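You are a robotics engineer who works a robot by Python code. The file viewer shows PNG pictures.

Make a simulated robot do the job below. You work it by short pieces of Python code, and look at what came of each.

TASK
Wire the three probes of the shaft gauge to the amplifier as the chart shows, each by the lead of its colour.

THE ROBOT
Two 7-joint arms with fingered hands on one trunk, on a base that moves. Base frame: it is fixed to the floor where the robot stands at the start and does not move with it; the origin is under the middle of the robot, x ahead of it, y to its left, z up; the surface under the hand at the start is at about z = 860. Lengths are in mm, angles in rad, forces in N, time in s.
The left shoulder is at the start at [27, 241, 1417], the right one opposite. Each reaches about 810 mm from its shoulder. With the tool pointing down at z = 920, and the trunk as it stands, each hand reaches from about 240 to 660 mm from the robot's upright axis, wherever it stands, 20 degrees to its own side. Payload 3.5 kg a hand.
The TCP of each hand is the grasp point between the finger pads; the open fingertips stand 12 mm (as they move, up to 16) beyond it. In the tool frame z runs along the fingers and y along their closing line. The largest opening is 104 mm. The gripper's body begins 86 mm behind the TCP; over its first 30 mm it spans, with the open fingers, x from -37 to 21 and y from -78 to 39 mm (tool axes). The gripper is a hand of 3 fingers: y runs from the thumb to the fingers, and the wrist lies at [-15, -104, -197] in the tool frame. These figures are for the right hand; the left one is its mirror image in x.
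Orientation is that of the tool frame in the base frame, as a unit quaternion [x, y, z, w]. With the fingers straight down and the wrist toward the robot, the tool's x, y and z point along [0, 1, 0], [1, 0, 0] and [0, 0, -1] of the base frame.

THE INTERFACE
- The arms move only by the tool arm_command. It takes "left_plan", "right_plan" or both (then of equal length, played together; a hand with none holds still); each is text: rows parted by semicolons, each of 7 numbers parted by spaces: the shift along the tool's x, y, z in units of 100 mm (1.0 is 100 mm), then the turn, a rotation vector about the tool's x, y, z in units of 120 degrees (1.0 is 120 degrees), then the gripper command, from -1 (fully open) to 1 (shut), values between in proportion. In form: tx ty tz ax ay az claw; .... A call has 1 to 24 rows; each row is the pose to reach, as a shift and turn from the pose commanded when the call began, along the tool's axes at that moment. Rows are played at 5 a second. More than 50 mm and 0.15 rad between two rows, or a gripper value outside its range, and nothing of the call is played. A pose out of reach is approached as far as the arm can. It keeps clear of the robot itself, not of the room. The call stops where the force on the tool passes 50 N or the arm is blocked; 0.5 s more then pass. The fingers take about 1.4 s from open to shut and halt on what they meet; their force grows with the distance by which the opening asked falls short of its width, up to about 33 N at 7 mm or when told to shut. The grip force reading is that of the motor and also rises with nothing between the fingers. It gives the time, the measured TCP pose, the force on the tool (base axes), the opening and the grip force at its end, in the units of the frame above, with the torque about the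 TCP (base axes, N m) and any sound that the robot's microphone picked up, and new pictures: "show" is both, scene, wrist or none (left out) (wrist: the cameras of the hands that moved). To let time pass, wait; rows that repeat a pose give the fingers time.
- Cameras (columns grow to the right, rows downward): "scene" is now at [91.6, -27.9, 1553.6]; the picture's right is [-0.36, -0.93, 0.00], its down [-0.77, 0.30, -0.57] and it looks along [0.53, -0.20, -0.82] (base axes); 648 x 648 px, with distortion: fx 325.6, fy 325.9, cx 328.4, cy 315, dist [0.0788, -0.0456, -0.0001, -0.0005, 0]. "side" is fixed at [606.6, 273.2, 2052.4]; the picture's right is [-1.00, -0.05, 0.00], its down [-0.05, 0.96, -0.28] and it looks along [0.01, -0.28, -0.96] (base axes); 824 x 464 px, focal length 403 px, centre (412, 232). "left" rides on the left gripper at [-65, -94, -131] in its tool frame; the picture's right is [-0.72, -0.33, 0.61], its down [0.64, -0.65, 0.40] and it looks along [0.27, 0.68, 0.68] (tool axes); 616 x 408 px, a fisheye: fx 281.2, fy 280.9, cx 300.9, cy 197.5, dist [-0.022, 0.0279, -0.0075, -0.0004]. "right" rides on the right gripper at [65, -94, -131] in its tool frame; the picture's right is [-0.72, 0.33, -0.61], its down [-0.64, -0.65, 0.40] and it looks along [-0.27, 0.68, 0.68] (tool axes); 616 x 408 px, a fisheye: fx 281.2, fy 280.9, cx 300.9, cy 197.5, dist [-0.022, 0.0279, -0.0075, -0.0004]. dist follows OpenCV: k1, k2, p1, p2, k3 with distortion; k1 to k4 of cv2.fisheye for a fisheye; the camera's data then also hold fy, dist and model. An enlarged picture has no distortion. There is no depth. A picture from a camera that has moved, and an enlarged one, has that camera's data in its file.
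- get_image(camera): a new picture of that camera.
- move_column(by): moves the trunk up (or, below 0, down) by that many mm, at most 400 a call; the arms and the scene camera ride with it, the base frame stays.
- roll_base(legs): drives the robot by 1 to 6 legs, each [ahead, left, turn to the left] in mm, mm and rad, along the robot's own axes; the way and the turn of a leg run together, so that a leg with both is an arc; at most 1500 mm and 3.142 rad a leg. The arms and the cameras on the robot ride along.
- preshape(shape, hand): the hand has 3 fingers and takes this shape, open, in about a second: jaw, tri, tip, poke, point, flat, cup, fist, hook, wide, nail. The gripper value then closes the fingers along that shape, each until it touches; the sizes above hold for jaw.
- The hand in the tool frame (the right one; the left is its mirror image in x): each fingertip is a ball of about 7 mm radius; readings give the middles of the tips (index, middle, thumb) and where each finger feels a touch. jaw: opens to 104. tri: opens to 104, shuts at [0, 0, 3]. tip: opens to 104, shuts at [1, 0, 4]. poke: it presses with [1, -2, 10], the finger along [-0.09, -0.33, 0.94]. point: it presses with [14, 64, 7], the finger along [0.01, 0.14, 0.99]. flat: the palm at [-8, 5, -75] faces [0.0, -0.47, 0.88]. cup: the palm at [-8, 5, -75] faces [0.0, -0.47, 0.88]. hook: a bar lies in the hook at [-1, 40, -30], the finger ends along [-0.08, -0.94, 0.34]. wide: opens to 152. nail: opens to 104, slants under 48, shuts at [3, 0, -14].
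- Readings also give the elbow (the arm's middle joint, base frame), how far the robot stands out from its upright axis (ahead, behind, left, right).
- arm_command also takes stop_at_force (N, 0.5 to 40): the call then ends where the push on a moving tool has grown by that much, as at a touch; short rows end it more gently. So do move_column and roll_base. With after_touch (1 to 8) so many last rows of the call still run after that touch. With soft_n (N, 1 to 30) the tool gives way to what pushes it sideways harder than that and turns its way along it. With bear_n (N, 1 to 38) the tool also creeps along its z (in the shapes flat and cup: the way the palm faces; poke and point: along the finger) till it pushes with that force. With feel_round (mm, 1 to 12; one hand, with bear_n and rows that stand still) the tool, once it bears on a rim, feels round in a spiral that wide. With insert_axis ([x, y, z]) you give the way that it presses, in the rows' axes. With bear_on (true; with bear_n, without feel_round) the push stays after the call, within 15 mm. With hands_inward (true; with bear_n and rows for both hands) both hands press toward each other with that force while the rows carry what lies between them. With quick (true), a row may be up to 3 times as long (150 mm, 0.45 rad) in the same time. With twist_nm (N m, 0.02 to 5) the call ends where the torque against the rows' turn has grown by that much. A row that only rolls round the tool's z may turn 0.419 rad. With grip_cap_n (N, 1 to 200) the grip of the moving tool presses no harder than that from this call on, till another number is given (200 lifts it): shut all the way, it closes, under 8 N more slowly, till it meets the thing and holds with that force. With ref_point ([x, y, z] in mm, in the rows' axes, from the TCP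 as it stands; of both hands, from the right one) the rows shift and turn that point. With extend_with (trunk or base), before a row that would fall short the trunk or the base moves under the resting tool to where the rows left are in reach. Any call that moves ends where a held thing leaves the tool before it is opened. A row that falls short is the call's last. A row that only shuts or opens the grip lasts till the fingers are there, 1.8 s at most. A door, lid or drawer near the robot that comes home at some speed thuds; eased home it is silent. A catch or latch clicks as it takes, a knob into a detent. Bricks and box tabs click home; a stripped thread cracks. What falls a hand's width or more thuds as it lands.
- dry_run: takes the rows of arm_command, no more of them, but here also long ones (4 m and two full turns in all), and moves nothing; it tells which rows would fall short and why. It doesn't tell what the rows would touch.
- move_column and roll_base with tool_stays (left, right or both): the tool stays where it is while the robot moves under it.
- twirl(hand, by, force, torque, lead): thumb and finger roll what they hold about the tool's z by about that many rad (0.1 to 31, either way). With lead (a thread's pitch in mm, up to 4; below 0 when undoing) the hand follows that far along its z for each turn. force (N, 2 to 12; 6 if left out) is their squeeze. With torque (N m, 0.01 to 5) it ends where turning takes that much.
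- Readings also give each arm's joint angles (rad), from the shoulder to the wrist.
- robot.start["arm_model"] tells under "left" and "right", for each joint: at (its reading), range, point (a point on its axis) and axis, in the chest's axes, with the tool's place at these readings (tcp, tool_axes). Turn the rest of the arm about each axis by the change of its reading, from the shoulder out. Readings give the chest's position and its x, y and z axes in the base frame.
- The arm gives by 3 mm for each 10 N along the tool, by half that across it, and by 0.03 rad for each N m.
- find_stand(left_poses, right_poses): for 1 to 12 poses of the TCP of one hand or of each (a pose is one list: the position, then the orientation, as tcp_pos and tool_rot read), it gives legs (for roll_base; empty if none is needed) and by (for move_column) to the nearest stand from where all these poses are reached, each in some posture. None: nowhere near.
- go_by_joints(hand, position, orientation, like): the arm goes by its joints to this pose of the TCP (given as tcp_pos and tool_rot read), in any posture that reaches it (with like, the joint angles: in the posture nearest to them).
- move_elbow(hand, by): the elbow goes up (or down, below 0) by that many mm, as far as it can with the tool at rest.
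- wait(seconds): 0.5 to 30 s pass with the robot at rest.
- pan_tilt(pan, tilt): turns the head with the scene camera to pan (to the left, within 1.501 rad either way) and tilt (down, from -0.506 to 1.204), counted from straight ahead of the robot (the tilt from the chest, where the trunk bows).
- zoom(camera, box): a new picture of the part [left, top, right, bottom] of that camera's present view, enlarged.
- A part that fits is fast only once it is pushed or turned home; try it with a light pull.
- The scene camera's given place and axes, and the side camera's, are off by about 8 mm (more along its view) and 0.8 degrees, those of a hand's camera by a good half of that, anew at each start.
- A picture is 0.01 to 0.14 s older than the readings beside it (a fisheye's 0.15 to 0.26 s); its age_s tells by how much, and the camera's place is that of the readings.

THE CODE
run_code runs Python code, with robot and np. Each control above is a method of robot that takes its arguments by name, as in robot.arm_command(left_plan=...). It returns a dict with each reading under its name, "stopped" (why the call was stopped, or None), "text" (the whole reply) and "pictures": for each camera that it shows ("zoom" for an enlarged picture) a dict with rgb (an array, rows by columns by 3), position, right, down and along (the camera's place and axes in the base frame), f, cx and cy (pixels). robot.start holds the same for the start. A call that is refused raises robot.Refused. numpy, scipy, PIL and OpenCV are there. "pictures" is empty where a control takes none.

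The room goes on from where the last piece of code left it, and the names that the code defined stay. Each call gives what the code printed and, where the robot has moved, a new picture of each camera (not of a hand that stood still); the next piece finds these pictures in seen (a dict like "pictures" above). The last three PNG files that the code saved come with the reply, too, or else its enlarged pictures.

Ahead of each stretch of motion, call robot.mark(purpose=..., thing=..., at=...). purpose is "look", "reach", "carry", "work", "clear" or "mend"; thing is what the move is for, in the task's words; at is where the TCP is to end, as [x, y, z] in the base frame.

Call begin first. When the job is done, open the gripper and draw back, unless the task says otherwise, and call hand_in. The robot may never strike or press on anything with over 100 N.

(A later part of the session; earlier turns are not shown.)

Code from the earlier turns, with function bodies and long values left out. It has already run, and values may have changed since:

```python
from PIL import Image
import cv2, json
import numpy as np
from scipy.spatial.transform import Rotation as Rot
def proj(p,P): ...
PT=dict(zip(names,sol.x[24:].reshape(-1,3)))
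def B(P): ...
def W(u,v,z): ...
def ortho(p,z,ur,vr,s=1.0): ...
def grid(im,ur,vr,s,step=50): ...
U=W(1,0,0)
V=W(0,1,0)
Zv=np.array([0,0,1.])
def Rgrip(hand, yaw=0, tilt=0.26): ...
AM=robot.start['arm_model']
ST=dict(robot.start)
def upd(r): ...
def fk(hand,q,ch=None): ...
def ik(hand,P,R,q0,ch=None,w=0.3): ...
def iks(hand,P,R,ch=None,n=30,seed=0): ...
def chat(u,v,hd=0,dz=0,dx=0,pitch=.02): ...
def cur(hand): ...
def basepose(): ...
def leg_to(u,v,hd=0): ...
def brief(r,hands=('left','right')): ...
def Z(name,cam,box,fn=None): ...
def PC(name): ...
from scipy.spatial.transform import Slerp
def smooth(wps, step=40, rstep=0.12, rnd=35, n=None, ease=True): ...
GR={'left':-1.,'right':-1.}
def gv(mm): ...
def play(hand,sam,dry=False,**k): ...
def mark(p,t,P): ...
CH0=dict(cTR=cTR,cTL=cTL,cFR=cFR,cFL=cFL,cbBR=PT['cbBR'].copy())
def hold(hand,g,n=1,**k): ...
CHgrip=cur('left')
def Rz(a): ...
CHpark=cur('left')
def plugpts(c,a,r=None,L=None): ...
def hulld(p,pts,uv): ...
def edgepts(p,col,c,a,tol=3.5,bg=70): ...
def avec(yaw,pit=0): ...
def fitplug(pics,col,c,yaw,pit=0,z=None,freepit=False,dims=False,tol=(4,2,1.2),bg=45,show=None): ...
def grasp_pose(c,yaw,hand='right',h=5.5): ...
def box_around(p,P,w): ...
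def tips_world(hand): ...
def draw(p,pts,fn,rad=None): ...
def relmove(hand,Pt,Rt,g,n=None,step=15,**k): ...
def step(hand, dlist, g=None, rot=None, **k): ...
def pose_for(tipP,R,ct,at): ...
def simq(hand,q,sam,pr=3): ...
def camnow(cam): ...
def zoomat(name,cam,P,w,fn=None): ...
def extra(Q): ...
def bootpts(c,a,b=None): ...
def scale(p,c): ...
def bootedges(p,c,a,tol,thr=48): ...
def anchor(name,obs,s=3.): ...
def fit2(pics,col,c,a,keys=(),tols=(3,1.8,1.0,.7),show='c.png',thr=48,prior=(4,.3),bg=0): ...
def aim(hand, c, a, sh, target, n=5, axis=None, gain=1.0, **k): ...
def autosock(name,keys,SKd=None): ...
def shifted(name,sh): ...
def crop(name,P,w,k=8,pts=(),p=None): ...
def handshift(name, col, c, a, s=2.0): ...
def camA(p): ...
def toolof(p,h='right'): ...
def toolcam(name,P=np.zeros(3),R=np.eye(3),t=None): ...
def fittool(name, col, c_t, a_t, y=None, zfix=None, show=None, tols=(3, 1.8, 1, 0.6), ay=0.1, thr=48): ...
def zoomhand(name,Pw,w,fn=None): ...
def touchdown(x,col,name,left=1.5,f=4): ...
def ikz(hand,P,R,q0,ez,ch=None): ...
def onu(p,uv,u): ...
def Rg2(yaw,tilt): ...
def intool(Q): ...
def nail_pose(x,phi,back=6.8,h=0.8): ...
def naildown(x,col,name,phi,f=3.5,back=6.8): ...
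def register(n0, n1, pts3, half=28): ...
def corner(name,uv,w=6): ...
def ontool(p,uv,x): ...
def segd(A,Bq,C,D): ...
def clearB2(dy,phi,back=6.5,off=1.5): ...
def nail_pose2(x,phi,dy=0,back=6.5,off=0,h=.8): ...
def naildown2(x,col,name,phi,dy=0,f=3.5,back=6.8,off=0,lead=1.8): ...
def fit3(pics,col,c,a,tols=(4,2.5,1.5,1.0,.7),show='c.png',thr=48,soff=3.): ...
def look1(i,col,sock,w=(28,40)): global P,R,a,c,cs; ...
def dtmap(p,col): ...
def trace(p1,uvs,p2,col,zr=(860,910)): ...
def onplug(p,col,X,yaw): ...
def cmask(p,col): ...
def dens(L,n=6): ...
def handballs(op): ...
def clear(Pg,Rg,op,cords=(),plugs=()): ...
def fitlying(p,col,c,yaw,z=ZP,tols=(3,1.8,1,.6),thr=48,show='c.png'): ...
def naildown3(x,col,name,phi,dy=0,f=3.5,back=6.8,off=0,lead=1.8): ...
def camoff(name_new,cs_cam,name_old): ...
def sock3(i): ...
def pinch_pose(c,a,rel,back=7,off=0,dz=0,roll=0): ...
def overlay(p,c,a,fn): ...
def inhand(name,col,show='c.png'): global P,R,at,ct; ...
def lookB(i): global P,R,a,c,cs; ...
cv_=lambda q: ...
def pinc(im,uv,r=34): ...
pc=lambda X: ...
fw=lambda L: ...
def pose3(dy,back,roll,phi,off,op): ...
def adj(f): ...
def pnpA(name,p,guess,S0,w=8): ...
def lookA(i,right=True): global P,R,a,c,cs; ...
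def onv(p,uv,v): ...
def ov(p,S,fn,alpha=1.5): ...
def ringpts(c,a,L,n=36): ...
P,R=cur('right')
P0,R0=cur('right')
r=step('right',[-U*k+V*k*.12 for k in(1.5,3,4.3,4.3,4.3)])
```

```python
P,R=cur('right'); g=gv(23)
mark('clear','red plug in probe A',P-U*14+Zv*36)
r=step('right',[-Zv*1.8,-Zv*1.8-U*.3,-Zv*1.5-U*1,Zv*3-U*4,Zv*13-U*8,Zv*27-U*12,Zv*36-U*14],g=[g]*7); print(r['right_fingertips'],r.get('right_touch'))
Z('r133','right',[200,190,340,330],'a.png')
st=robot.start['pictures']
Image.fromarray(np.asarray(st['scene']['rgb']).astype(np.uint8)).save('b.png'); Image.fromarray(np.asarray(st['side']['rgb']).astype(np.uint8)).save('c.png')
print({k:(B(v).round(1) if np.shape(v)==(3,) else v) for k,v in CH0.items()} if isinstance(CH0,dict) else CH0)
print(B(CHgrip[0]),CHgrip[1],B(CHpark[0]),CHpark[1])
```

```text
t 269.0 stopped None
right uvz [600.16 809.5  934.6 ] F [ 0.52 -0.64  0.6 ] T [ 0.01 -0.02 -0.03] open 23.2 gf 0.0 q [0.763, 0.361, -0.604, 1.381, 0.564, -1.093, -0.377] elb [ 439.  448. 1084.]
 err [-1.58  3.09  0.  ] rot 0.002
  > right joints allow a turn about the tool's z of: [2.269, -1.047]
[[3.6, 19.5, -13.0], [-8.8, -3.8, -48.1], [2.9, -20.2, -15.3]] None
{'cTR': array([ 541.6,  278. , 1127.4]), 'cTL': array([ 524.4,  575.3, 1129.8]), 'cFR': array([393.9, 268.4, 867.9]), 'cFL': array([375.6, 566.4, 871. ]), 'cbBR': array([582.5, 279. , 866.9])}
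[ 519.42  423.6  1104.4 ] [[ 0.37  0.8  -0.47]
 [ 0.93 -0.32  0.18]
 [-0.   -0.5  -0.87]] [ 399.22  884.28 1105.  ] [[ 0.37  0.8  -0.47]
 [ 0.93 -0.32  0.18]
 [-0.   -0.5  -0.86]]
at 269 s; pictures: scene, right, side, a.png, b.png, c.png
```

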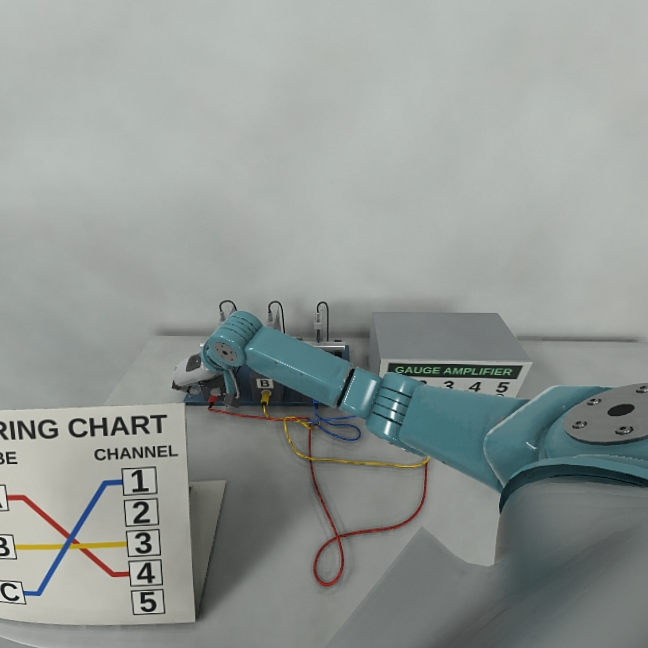

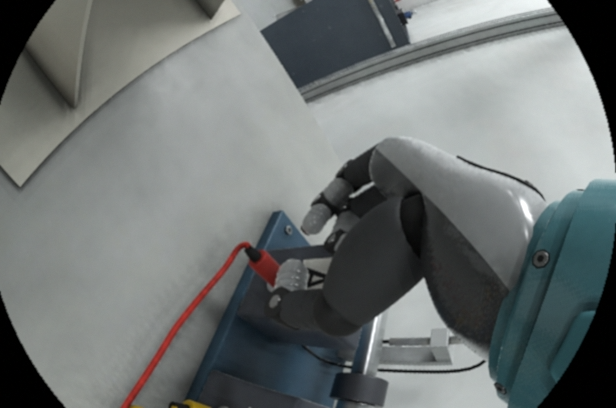

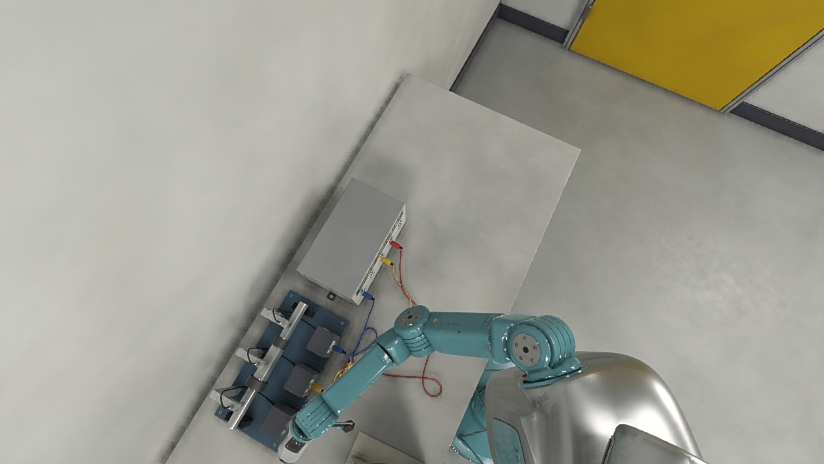

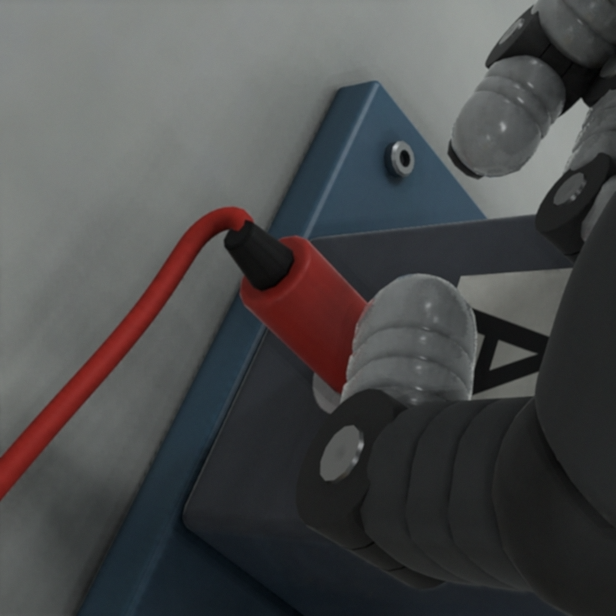

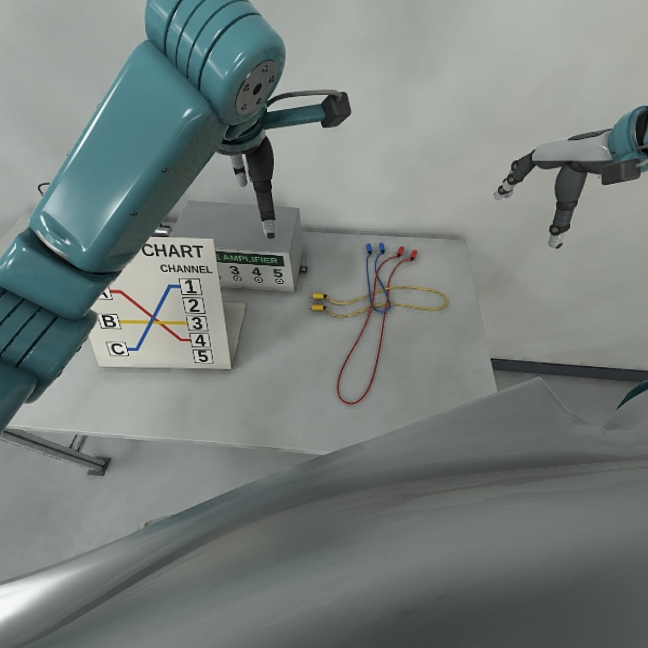

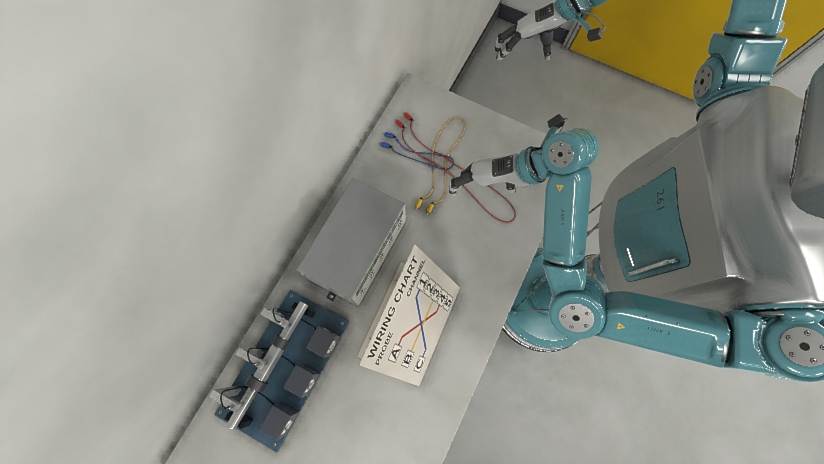

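```python
zoomat('s134','scene',W(440,520,862),150); Z('d21','side',[290,230,490,430])
ur,vr,s=(230,660),(200,860),1.4
ims=[]
for nm in('s134','d21'):
    im=grid(ortho(PC(nm),863,ur,vr,s),ur,vr,s)
    for du,colr in((0,(0,255,255)),(-36,(0,255,0))):
        F=np.array([[393.9,268.4],[375.6,566.4],[564,577],[582.5,279]])+[du,0]
        cv2.polylines(im,[np.c_[(vr[1]-F[:,1])*s,(ur[1]-F[:,0])*s].round().astype(np.int32)],True,colr,1)
    ims.append(im)
Image.fromarray(ims[0]).save('a.png'); Image.fromarray(ims[1]).save('b.png')
```

```text
at 269 s; pictures: a.png, b.png
```

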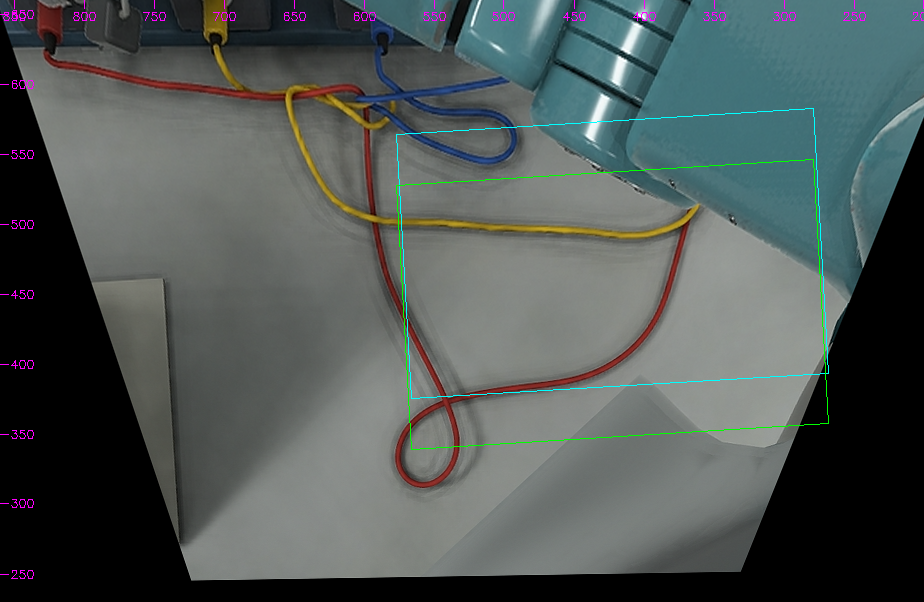

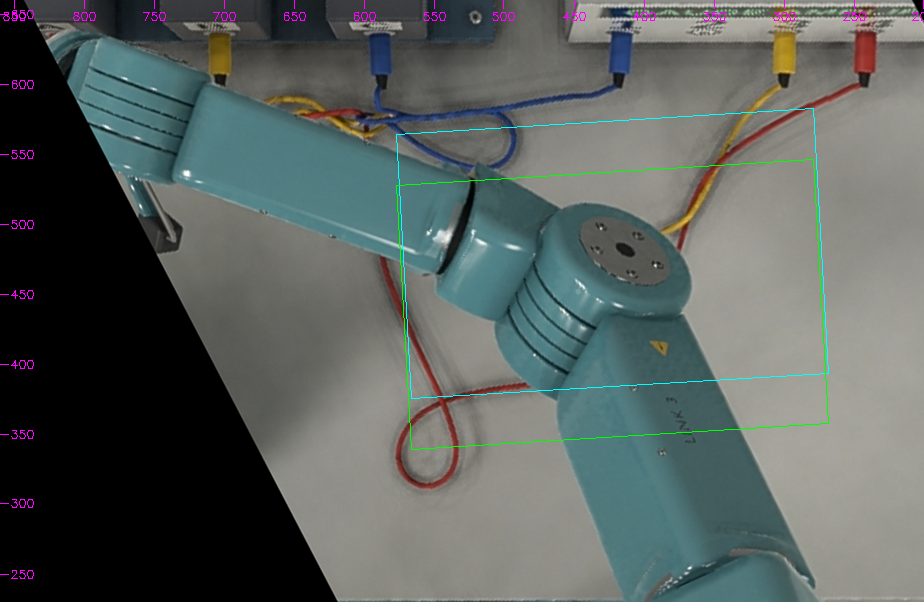

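```python
Rc=CHpark[1]; Pp=CHpark[0]; Pt=CHgrip[0]-U*25+Zv*6
print(np.round([B(Rc[:,i]) for i in range(3)],2))
ql=np.array(ST['left_joint angles']); print(AM['left']['range'])
def path_ik(ch,q0):
    out=[];q=q0
    for P_ in [Pp-Rc[:,2]*80,Pp,Pp+Zv*45,(Pp+Pt)/2+Zv*45,Pt+Zv*45,Pt,Pt-Rc[:,2]*80]:
        q,e=ik('left',P_,Rc,q,ch,w=.5); rg=np.array(AM['left']['range']); out.append((q,e,np.minimum(q-rg[:,0],rg[:,1]-q).min(),fk('left',q,ch)[2][3]))
    return out
for dz in (0,-126):
  for (ub,vb,hd) in [(25,420,0),(25,460,0),(25,500,-.2),(25,520,-.35),(25,440,.1)]:
    ch=chat(ub,vb,hd,dz)
    s=iks('left',Pp,Rc,ch,n=12)
    if not s: print(dz,ub,vb,hd,'none'); continue
    s=sorted(s,key=lambda o:np.abs(o[1]-ql).sum()-3*o[0])
    o=path_ik(ch,s[0][1]); print(dz,ub,vb,hd,'err',[round(x_[1],1) for x_ in o],'margin',[round(x_[2],2) for x_ in o]); print('    ',o[1][0],B(o[1][3]).round(),o[5][0],B(o[5][3]).round())
```

```text
[[-0.06  1.   -0.  ]
 [ 0.86  0.05 -0.5 ]
 [-0.5  -0.03 -0.86]]
[[-1.15192, 2.96706], [-0.40143, 2.56563], [-2.56563, 2.56563], [0.03491, 2.51327], [-2.86234, 2.86234], [-2.00713, 2.00713], [-3.00197, 3.00197]]
0 25 420 0 err [np.float64(0.0), np.float64(0.0), np.float64(0.0), np.float64(0.0), np.float64(113.2), np.float64(129.1), np.float64(119.7)] margin [np.float64(0.36), np.float64(0.32), np.float64(0.48), np.float64(0.0), np.float64(0.0), np.float64(0.0), np.float64(0.0)]
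     [-0.84  2.07  0.23  1.64  1.88 -0.79  0.3 ] [ 183.  923. 1493.] [-1.15  2.57  0.89  1.94  1.47 -0.66  1.49] [ 303.  806. 1503.]
0 25 460 0 err [np.float64(0.0), np.float64(0.0), np.float64(0.0), np.float64(0.0), np.float64(0.0), np.float64(0.0), np.float64(0.0)] margin [np.float64(0.33), np.float64(0.57), np.float64(0.46), np.float64(0.19), np.float64(0.26), np.float64(0.35), np.float64(0.26)]
     [ 0.71  1.25 -0.79  1.74  1.27 -1.44  0.45] [ 140.  981. 1342.] [ 1.18 -0.05 -1.16  1.08  0.9  -1.66  1.04] [ 331.  660. 1307.]
0 25 500 -0.2 err [np.float64(0.0), np.float64(0.0), np.float64(0.0), np.float64(0.0), np.float64(0.0), np.float64(0.0), np.float64(0.0)] margin [np.float64(0.58), np.float64(0.52), np.float64(0.48), np.float64(0.31), np.float64(0.3), np.float64(0.38), np.float64(0.32)]
     [ 0.73  1.63 -1.06  2.    1.39 -1.15  0.68] [ 174. 1024. 1421.] [ 1.24  0.16 -1.29  1.25  1.06 -1.62  1.28] [ 384.  693. 1320.]
0 25 520 -0.35 err [np.float64(0.0), np.float64(0.0), np.float64(0.0), np.float64(0.0), np.float64(0.0), np.float64(0.0), np.float64(0.0)] margin [np.float64(0.49), np.float64(0.38), np.float64(0.35), np.float64(0.37), np.float64(0.3), np.float64(0.39), np.float64(0.31)]
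     [ 0.69  1.87 -1.2   2.13  1.42 -0.94  0.78] [ 204. 1026. 1474.] [ 1.25  0.33 -1.32  1.4   1.11 -1.62  1.42] [ 419.  707. 1324.]
0 25 440 0.1 err [np.float64(0.0), np.float64(0.0), np.float64(0.0), np.float64(0.0), np.float64(0.0), np.float64(0.0), np.float64(0.0)] margin [np.float64(0.03), np.float64(0.15), np.float64(0.04), np.float64(0.0), np.float64(0.18), np.float64(0.19), np.float64(0.09)]
     [ 0.54  0.76 -0.19  1.59  0.82 -1.85  0.12] [ 143.  897. 1237.] [ 1.07 -0.21 -0.9   0.97  0.6  -1.73  0.83] [ 296.  623. 1288.]
-126 25 420 0 err [np.float64(0.0), np.float64(0.0), np.float64(0.0), np.float64(0.0), np.float64(90.9), np.float64(95.1), np.float64(103.3)] margin [np.float64(0.36), np.float64(0.5), np.float64(0.48), np.float64(0.0), np.float64(0.0), np.float64(0.0), np.float64(0.0)]
     [-0.43  2.06  0.17  1.68  1.97 -1.11  0.25] [ 141.  924. 1411.] [-1.15  2.57  1.2   1.84  1.68 -0.99  1.34] [ 302.  802. 1385.]
-126 25 460 0 err [np.float64(0.0), np.float64(0.0), np.float64(0.0), np.float64(0.0), np.float64(116.1), np.float64(120.8), np.float64(127.3)] margin [np.float64(0.32), np.float64(0.44), np.float64(0.42), np.float64(0.0), np.float64(0.0), np.float64(0.0), np.float64(0.0)]
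     [-0.44  2.13  0.19  1.78  1.98 -1.06  0.38] [ 150.  954. 1425.] [-1.15  2.57  1.2   1.89  1.65 -0.92  1.41] [ 302.  842. 1385.]
-126 25 500 -0.2 err [np.float64(0.0), np.float64(0.0), np.float64(0.0), np.float64(0.0), np.float64(82.1), np.float64(86.2), np.float64(90.1)] margin [np.float64(0.51), np.float64(0.48), np.float64(0.46), np.float64(0.0), np.float64(0.0), np.float64(0.0), np.float64(0.0)]
     [ 0.15  2.05 -0.37  2.03  1.87 -1.08  0.55] [ 162.  995. 1424.] [-1.15  2.57  1.19  1.82  1.69 -1.04  1.5 ] [ 373.  820. 1385.]
-126 25 520 -0.35 err [np.float64(0.0), np.float64(0.0), np.float64(0.0), np.float64(0.0), np.float64(0.0), np.float64(0.0), np.float64(0.0)] margin [np.float64(0.41), np.float64(0.34), np.float64(0.38), np.float64(0.08), np.float64(0.11), np.float64(0.18), np.float64(0.12)]
     [ 0.88  2.02 -0.95  2.17  1.72 -1.29  0.65] [ 162. 1026. 1374.] [ 1.47  0.32 -1.24  1.43  1.29 -1.82  1.44] [ 432.  702. 1263.]
-126 25 440 0.1 err [np.float64(0.0), np.float64(0.0), np.float64(0.0), np.float64(0.0), np.float64(133.3), np.float64(138.3), np.float64(146.2)] margin [np.float64(0.21), np.float64(0.32), np.float64(0.31), np.float64(0.0), np.float64(0.0), np.float64(0.0), np.float64(0.0)]
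     [-0.65  2.24  0.35  1.63  2.07 -1.04  0.26] [ 147.  925. 1427.] [-1.15  2.57  1.21  1.92  1.62 -0.86  1.36] [ 263.  848. 1385.]
at 269 s; pictures: none, as the robot has not moved
```

```python
P,R=cur('right'); R1=Rgrip('right',-.55,.1); P1=W(535,455,1005); g=GR['right']
sam=smooth([(P,R,g),(P+Zv*40-U*25-V*25,R,g-.1),(W(550,660,1005),Slerp([0,1],Rot.from_matrix([R,R1]))(.35).as_matrix(),-.3),(P1,R1,-1)],step=42,rnd=30)
print(len(sam)); simq('right',np.array(ST['right_joint angles']),sam,pr=3)
mark('clear','red plug in probe A',P1)
r=play('right',sam)
zoomat('s135','scene',W(610,700,900),70,'a.png')
P,R=cur('right'); zoomhand('r135',W(610,700,905),110,'b.png');
```

```text
12
    [593. 802. 946.] [ 0.75  0.38 -0.6   1.46  0.56 -1.14 -0.35] 0.0 [ 440.  444. 1083.]
    [562. 719. 991.] [ 0.58  0.58 -0.47  1.91  0.6  -1.36 -0.15] 0.0 [ 442.  369. 1076.]
    [ 546.  607. 1005.] [ 0.24  0.8  -0.16  2.24  0.71 -1.4   0.02] 0.0 [ 420.  266. 1086.]
    [ 538.  493. 1005.] [-0.29  0.79  0.42  2.39  0.87 -1.39 -0.02] 0.0 [ 346.  186. 1090.]
    [ 535.  455. 1005.] [-0.42  0.72  0.61  2.4   0.94 -1.4  -0.09] 0.0 [ 314.  171. 1089.]
t 271.9 stopped None
right uvz [ 535.47  452.3  1005.1 ] F [ 0.63  0.07 -0.6 ] T [0.   0.01 0.01] open 96.1 gf 0.0 q [-0.513, 0.798, 0.623, 2.409, 0.956, -1.3, -0.028] elb [ 318.  151. 1113.]
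 err [ 0.47 -2.7   0.1 ] rot 0.005
  > right joints allow a turn about the tool's z of: [0.349, -3.84]
at 274 s; pictures: scene, right, side, a.png, b.png
```

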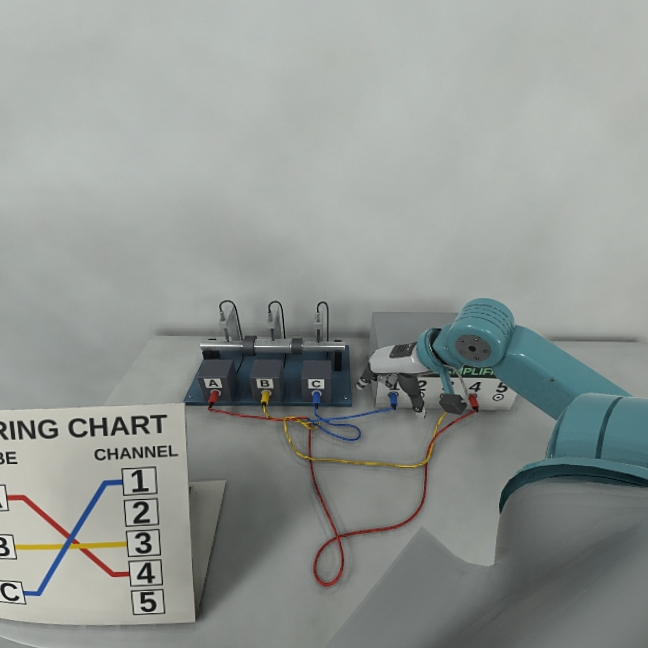

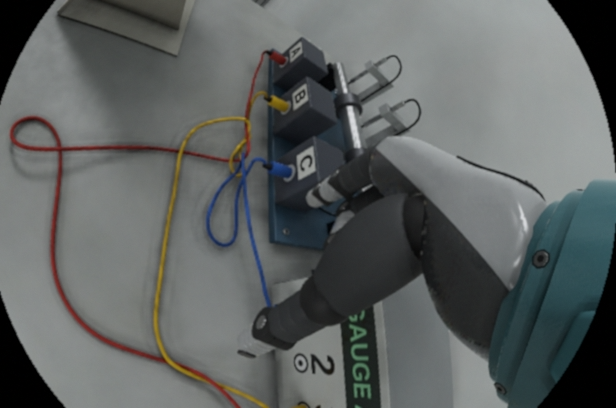

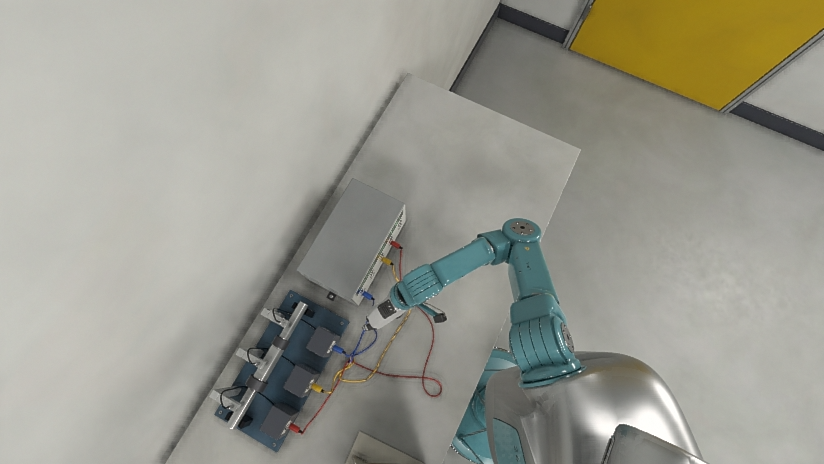

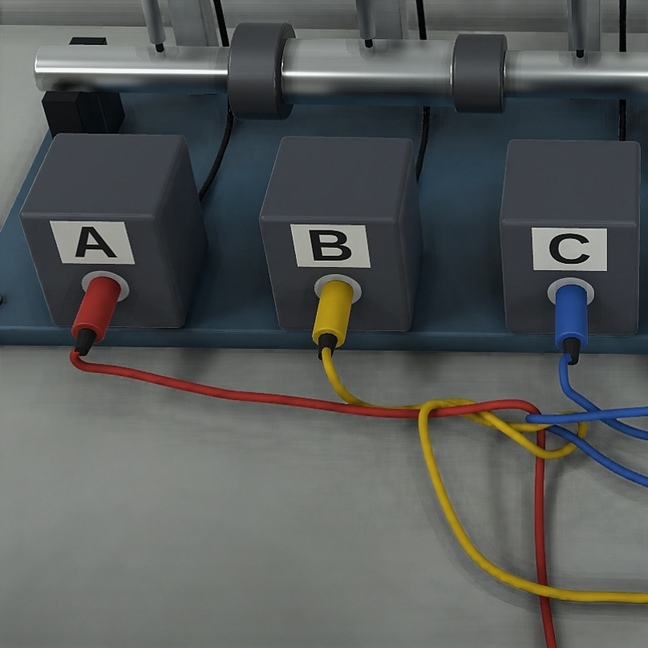

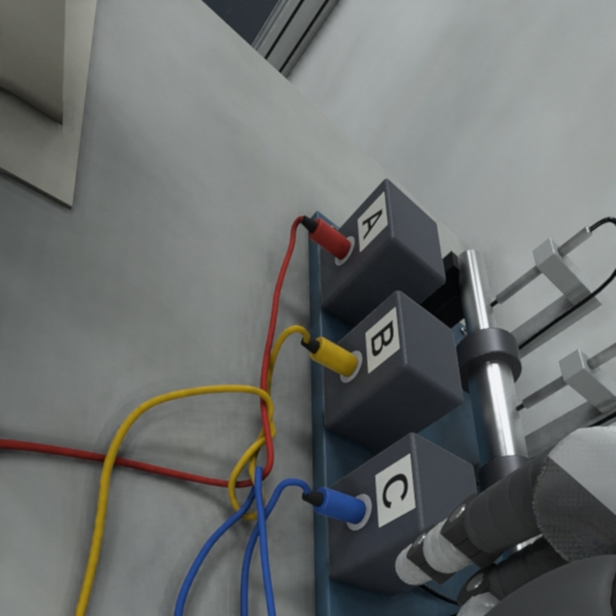

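```python
zoomat('d22','side',W(615,335,905),38,'a.png'); zoomat('s136','scene',W(615,415,905),16,'b.png'); zoomat('s136b','scene',W(615,250,905),16,'c.png');
```

```text
at 279 s; pictures: a.png, b.png, c.png
```

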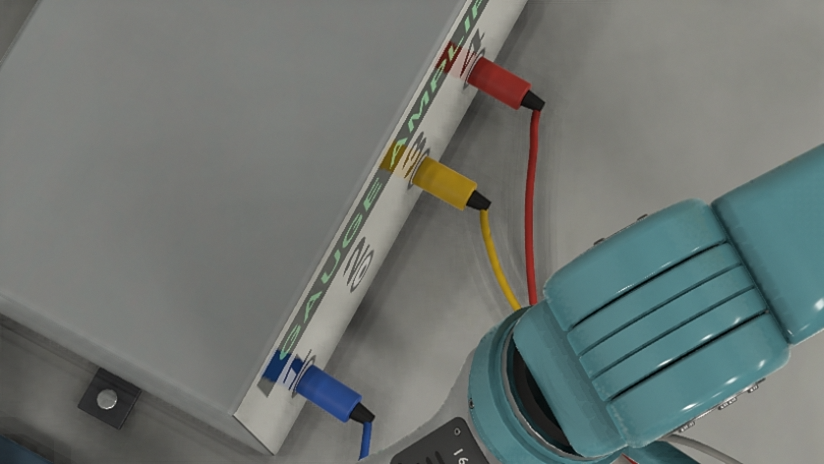

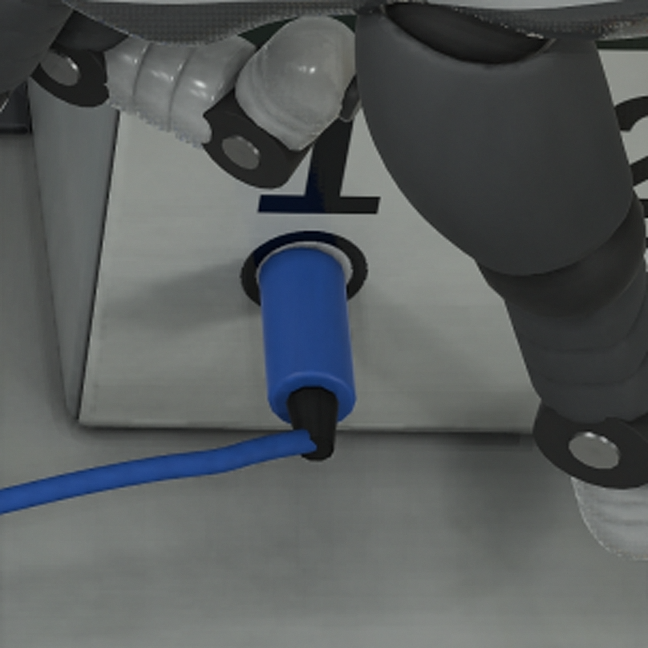

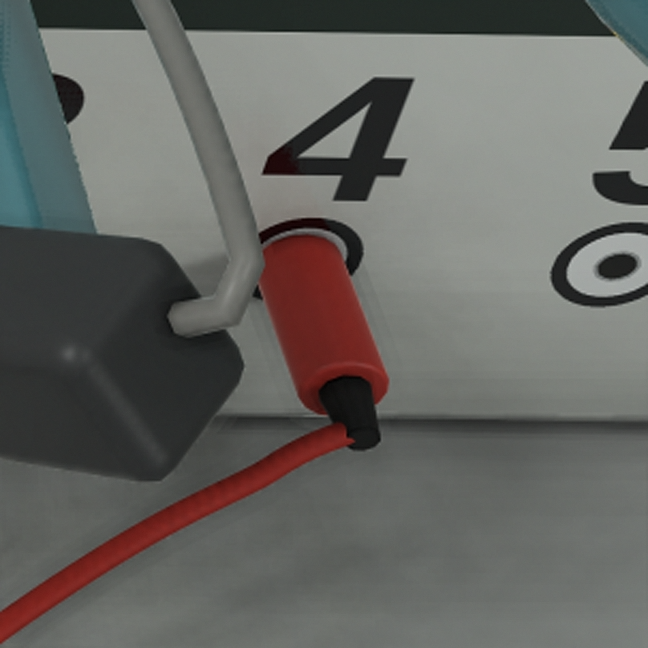

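```python
mark('reach','wiring chart',Pp)
r=robot.move_column(by=126); brief(r); print(B(r['chest position']))
Pl,Rl=cur('left'); assert Pl[2]>1225
lg=leg_to(25,490,-.2); print(lg)
r=robot.roll_base(legs=[lg]); brief(r); print(basepose(),B(r['chest position']))
r=robot.pan_tilt(pan=.42,tilt=.72); upd(r);
```

```text
t 281.6 stopped None
left uvz [  86.59  980.21 1242.5 ] F [0.77 0.25 0.4 ] T [ 0.03 -0.01  0.01] open 47.7 gf 0.0 q [0.457, 1.459, -0.297, 2.196, 1.792, -1.133, -0.365] elb [-282.  967. 1392.]
right uvz [ 534.76  452.86 1129.3 ] F [ 0.36 -0.05 -0.4 ] T [-0.02 -0.01  0.  ] open 95.2 gf 0.0 q [-0.496, 0.857, 0.55, 2.36, 0.944, -1.285, 0.01] elb [ 327.  146. 1245.]
[  37.54  531.08 1416.8 ]
[-18.68489719264942, -33.18122795456382, -0.9477044872159481]
t 285.1 stopped None
left uvz [ 424.99  706.54 1243.6 ] F [ 0.   0.  -0.3] T [-0.03  0.02  0.02] open 47.7 gf 0.1 q [0.461, 1.457, -0.297, 2.196, 1.792, -1.136, -0.363] elb [ 206. 1003. 1391.]
right uvz [ 251.04   35.22 1130.5 ] F [-0.16 -0.85  0.2 ] T [ 0.    0.   -0.02] open 95.2 gf 0.0 q [-0.496, 0.857, 0.552, 2.36, 0.944, -1.286, 0.01] elb [-124.   30. 1244.]
(np.float64(22.628853858810174), np.float64(489.32126969204666), np.float64(-0.2162955127840519)) [  29.56  489.36 1418.3 ]
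at 288 s; pictures: scene, right, left, side
```

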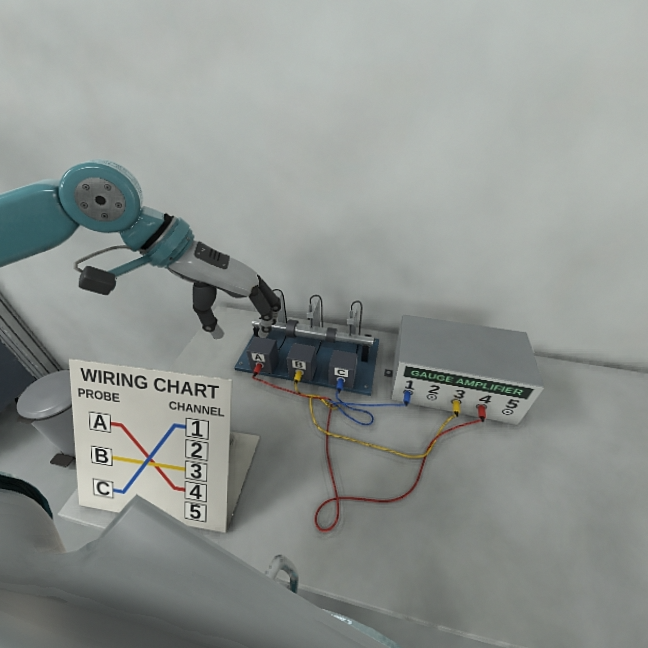

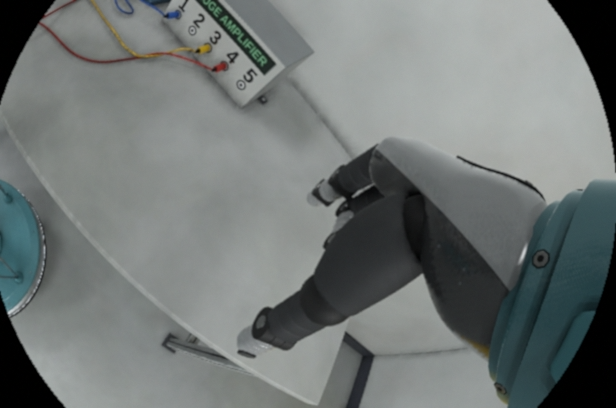

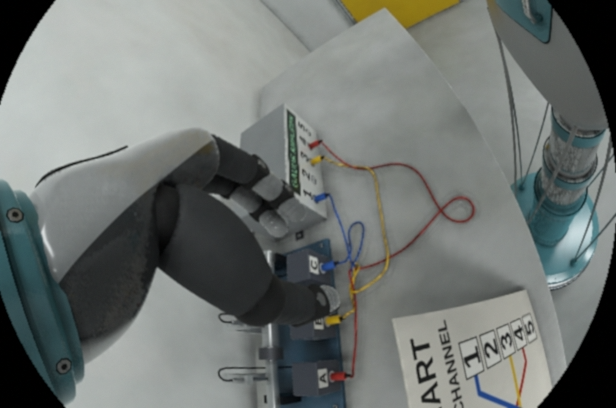

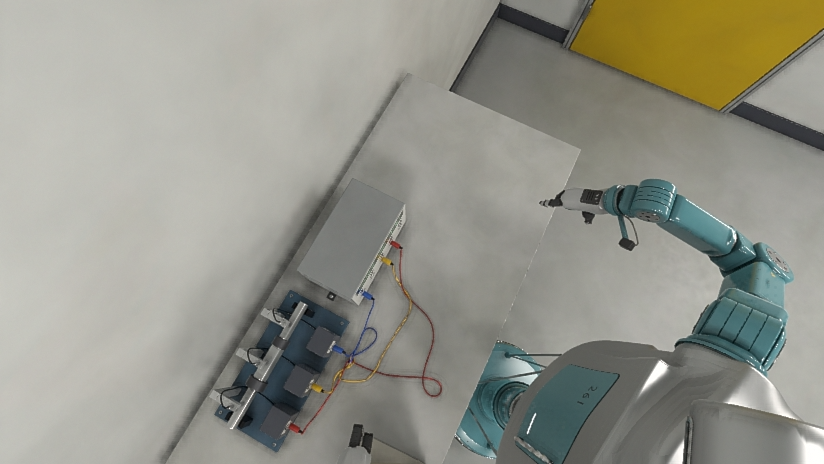

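```python
print({k:B(v).round(1) for k,v in PT.items() if k.startswith('c')})
Z('s137','scene',[50,340,270,560],'a.png'); p=PC('s137'); d=CHpark[0]-CHgrip[0]
for k in('cTR','cTL','cFR','cbBR'):
    if k in PT: print(k,B(PT[k]+d).round(1),proj(p,PT[k]+d).round())
Pl,Rl=cur('left'); g=gv(60); Pa=Pp-Rc[:,2]*80
sam=smooth([(Pl,Rl,GR['left']),(Pa-Rc[:,2]*45-V*25,Rc,g),(Pa,Rc,g)],step=40,rnd=30); print(len(sam))
simq('left',np.array(ST['left_joint angles']),sam+[(Pp,Rc,g)]+smooth([(Pp,Rc,1),(Pp+Zv*45,Rc,1),(Pt+Zv*45,Rc,1),(Pt,Rc,1)]),pr=3)
play('left',sam+[(Pp,Rc,g),(Pp+Zv*45,Rc,g),((Pp+Pt)/2+Zv*45,Rc,g),(Pt+Zv*45,Rc,g),(Pt,Rc,g),(Pt-Rc[:,2]*80,Rc,g)],dry=True);
```

```text
{'cTR': array([ 539.6,  279.7, 1123.5]), 'cTL': array([ 521.6,  578.7, 1121.6]), 'cbBR': array([580.7, 280.7, 859.8]), 'cFR': array([390.8, 269.3, 861.1]), 'cFL': array([371.6, 570.4, 861.5])}
cTR [ 419.4  740.4 1124.1] [531. 123.]
cTL [ 401.4 1039.4 1122.2] [61. 57.]
cFR [270.6 730.  861.7] [521. 569.]
cbBR [460.5 741.4 860.4] [617. 291.]
15
    [ 426.  712. 1242.] [ 0.45  1.48 -0.3   2.19  1.78 -1.13 -0.32] 0.0 [ 203. 1004. 1396.]
    [ 435.  749. 1235.] [ 0.45  1.54 -0.32  2.15  1.7  -1.17 -0.06] 0.0 [ 196. 1008. 1412.]
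    [ 444.  789. 1228.] [ 0.47  1.52 -0.33  2.07  1.6  -1.32  0.2 ] 0.0 [ 198. 1007. 1407.]
    [ 454.  828. 1220.] [ 0.53  1.45 -0.36  1.96  1.49 -1.52  0.43] 0.0 [ 209. 1002. 1390.]
    [ 455.  869. 1201.] [ 0.54  1.44 -0.4   1.83  1.43 -1.61  0.57] 0.0 [ 210. 1001. 1387.]
    [ 399.  884. 1105.] [ 0.32  1.7  -0.72  1.98  1.45 -1.05  0.66] 0.0 [ 178. 1012. 1444.]
    [ 407.  849. 1150.] [ 0.4   1.65 -0.58  2.06  1.46 -1.27  0.75] 0.0 [ 183. 1011. 1433.]
    [ 429.  741. 1152.] [ 0.68  1.17 -0.64  2.09  1.22 -1.7   0.99] 0.0 [ 255.  964. 1326.]
    [ 451.  632. 1153.] [ 0.88  0.79 -0.8   1.97  1.08 -1.89  1.15] 0.0 [ 324.  876. 1285.]
    [ 474.  524. 1154.] [ 1.03  0.45 -0.93  1.71  0.97 -1.92  1.22] 0.0 [ 365.  777. 1282.]
    [ 493.  429. 1142.] [ 1.13  0.16 -1.02  1.35  0.88 -1.83  1.2 ] 0.0 [ 376.  686. 1296.]
    [ 494.  424. 1110.] [ 1.09  0.15 -1.05  1.29  0.84 -1.76  1.19] 0.0 [ 370.  682. 1285.]
every row is in reach
left fingertips at the last pose, as now bent (base frame): [[686.0, 144.0, 1160.0], [692.0, 159.0, 1160.0], [637.0, 171.0, 1194.0]]
at 292 s; pictures: scene, side, a.png
```

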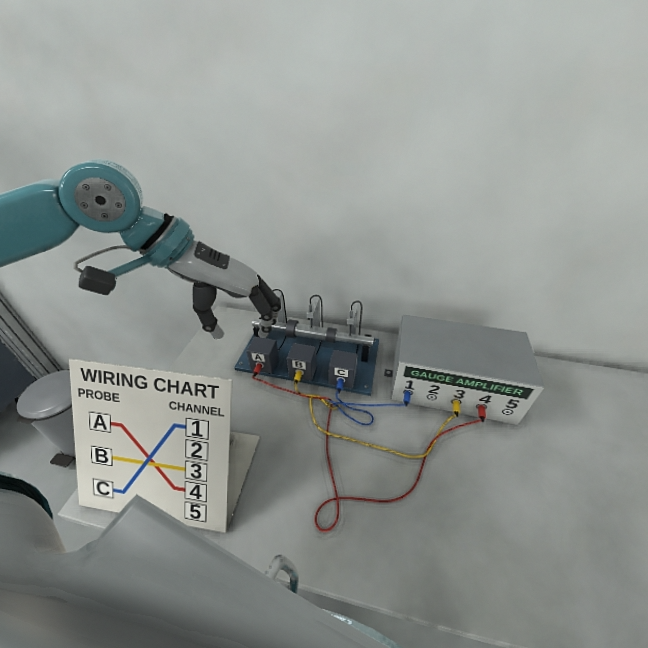

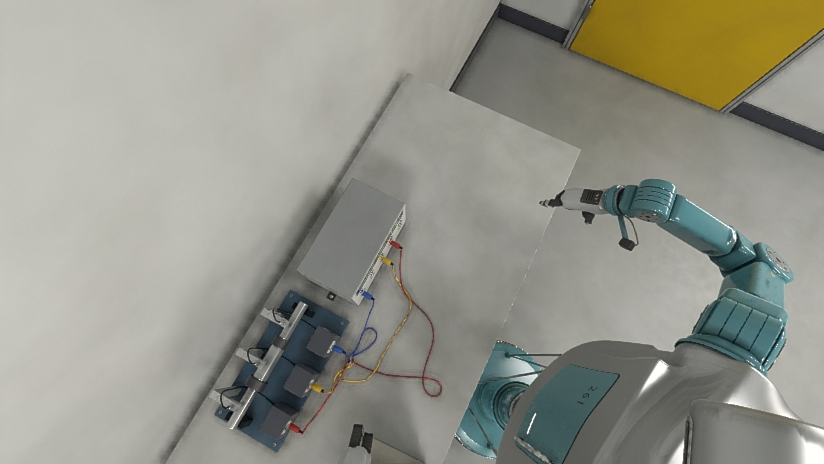

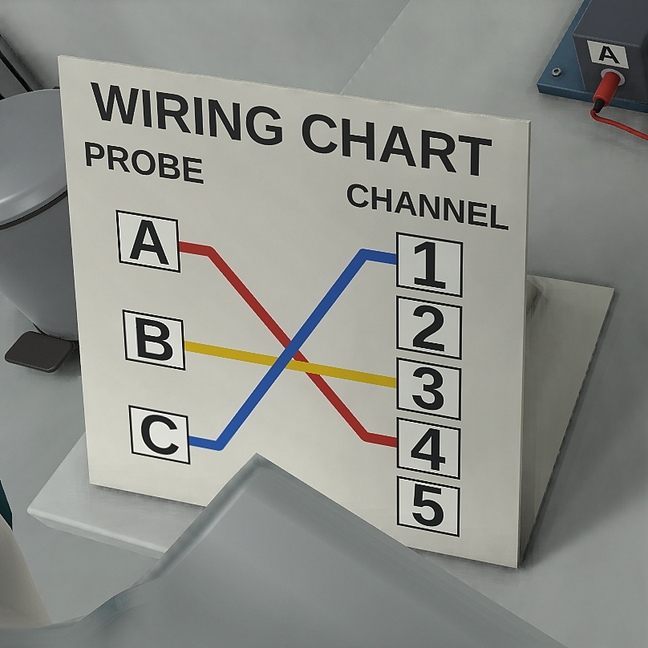

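```python
Pl,Rl=cur('left'); g=gv(60)
mark('reach','wiring chart',Pp)
sam=smooth([(Pl,Rl,GR['left']),(Pp-Rc[:,2]*115-V*15,Rc,g),(Pp-Rc[:,2]*70,Rc,g),(Pp,Rc,g)],step=38,rnd=25); print(len(sam))
r=play('left',sam); print(r['left_fingertips'],r.get('left_touch'))
zoomat('s138','scene',Pp,45,'a.png');
```

```text
17
t 296.6 stopped None
left uvz [ 397.49  881.15 1105.2 ] F [-0.12 -1.16 -0.4 ] T [-0.01 -0.    0.01] open 60.2 gf 0.0 q [0.204, 1.726, -0.618, 1.981, 1.471, -1.018, 0.658] elb [ 182. 1009. 1453.]
 err [-1.74 -3.13  0.2 ] rot 0.005
  > left joints allow a turn about the tool's z of: [1.92, -1.047]
[[-5.8, 37.2, 4.7], [10.9, 37.6, 3.4], [-0.1, -36.7, 3.1]] None
at 298 s; pictures: scene, left, side, a.png
```

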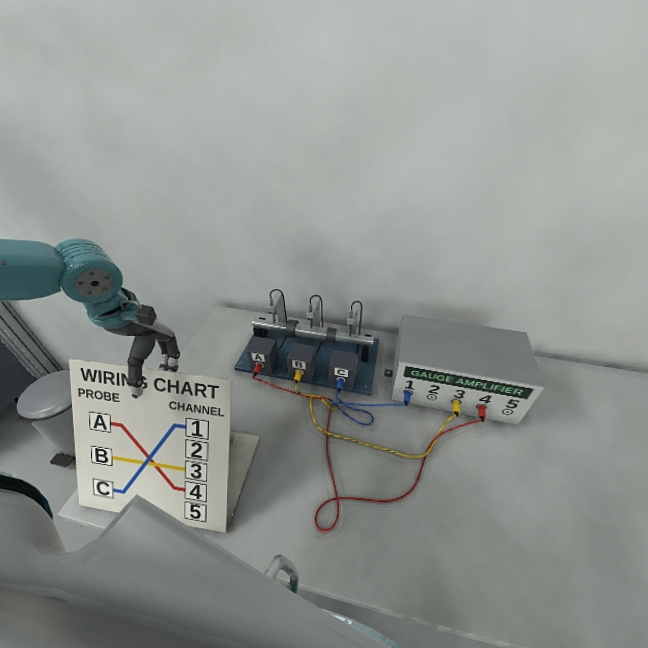

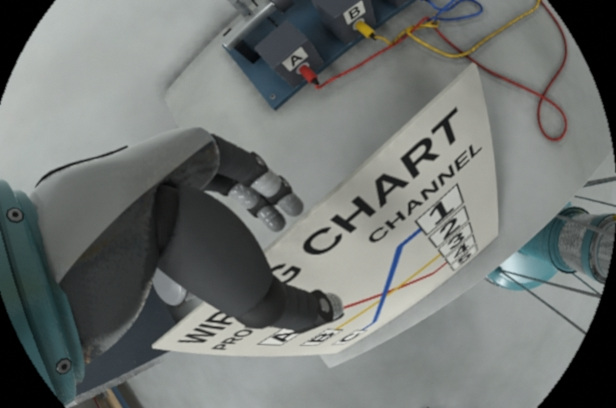

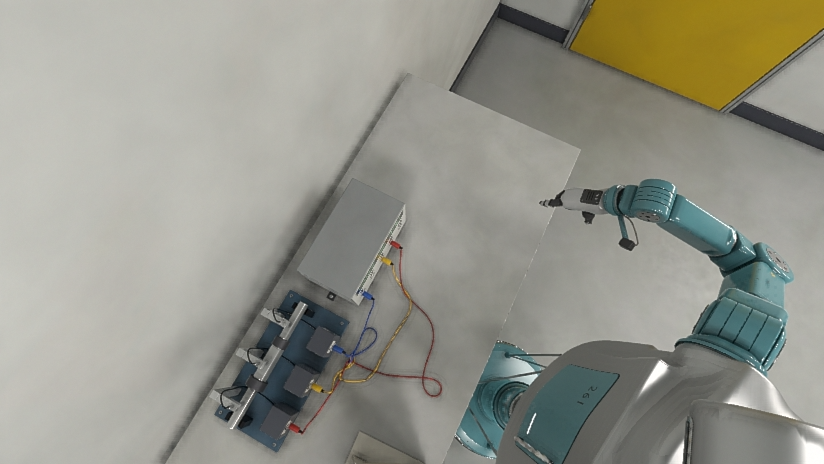

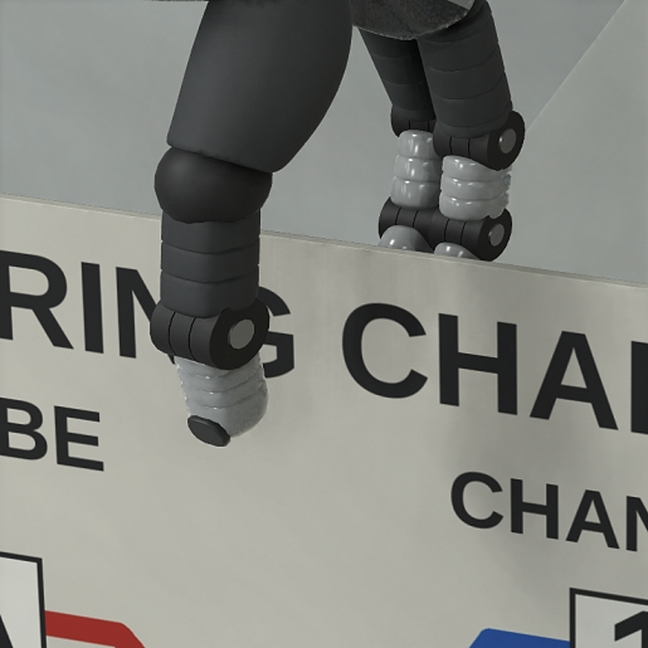

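```python
r=step('left',[U*1.5+V*2.5,U*1.5+V*2.5],g=[gv(45),1],grip_cap_n=200); print(r['left_fingertips'],r.get('left_touch'))
if r['left_grasp_force']<15: r=hold('left',1,n=2)
Pg0,Rg0=cur('left'); print(B(Pg0))
assert ST['left_grasp_force']>12
mark('carry','wiring chart',Pt)
r=step('left',[Zv*4,Zv*14,Zv*28,Zv*38,Zv*42],g=1); print(r['left_fingertips'],r.get('left_touch'))
Z('s139','scene',[50,320,290,560],'a.png');
```

```text
t 302.5 stopped None
left uvz [ 401.81  885.6  1105.5 ] F [0.29 0.8  0.3 ] T [ 0.01 -0.06  0.01] open 0.0 gf 33.1 q [0.204, 1.724, -0.618, 1.967, 1.477, -1.016, 0.644] elb [ 182. 1009. 1453.]
 err [2.82 1.95 0.3 ] rot 0.0
  > left joints allow a turn about the tool's z of: [1.92, -1.047]
[[-6.1, 3.9, 4.3], [11.1, 5.1, 2.4], [-0.2, -7.3, 3.2]] [[-5.5, 0.0, 3.9], [11.3, 0.7, 3.2], [0.1, -3.2, 3.3]]
[ 401.81  885.6  1105.5 ]
t 304.1 stopped None
left uvz [ 401.03  884.9  1146.7 ] F [ 0.01  0.22 -1.9 ] T [ 0.02 -0.09  0.04] open 0.0 gf 33.2 q [0.257, 1.808, -0.586, 2.0, 1.583, -1.065, 0.614] elb [ 174. 1009. 1476.]
 err [-0.78 -0.7  -0.8 ] rot 0.003
  > left joints allow a turn about the tool's z of: [1.92, -0.873]
[[-5.1, 3.5, 4.2], [9.5, 5.3, 2.6], [-0.2, -7.3, 3.2]] [[-6.2, -0.1, 4.8], [9.6, 0.9, 2.8], [-1.1, -3.1, 2.6]]
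at 305 s; pictures: scene, left, side, a.png
```

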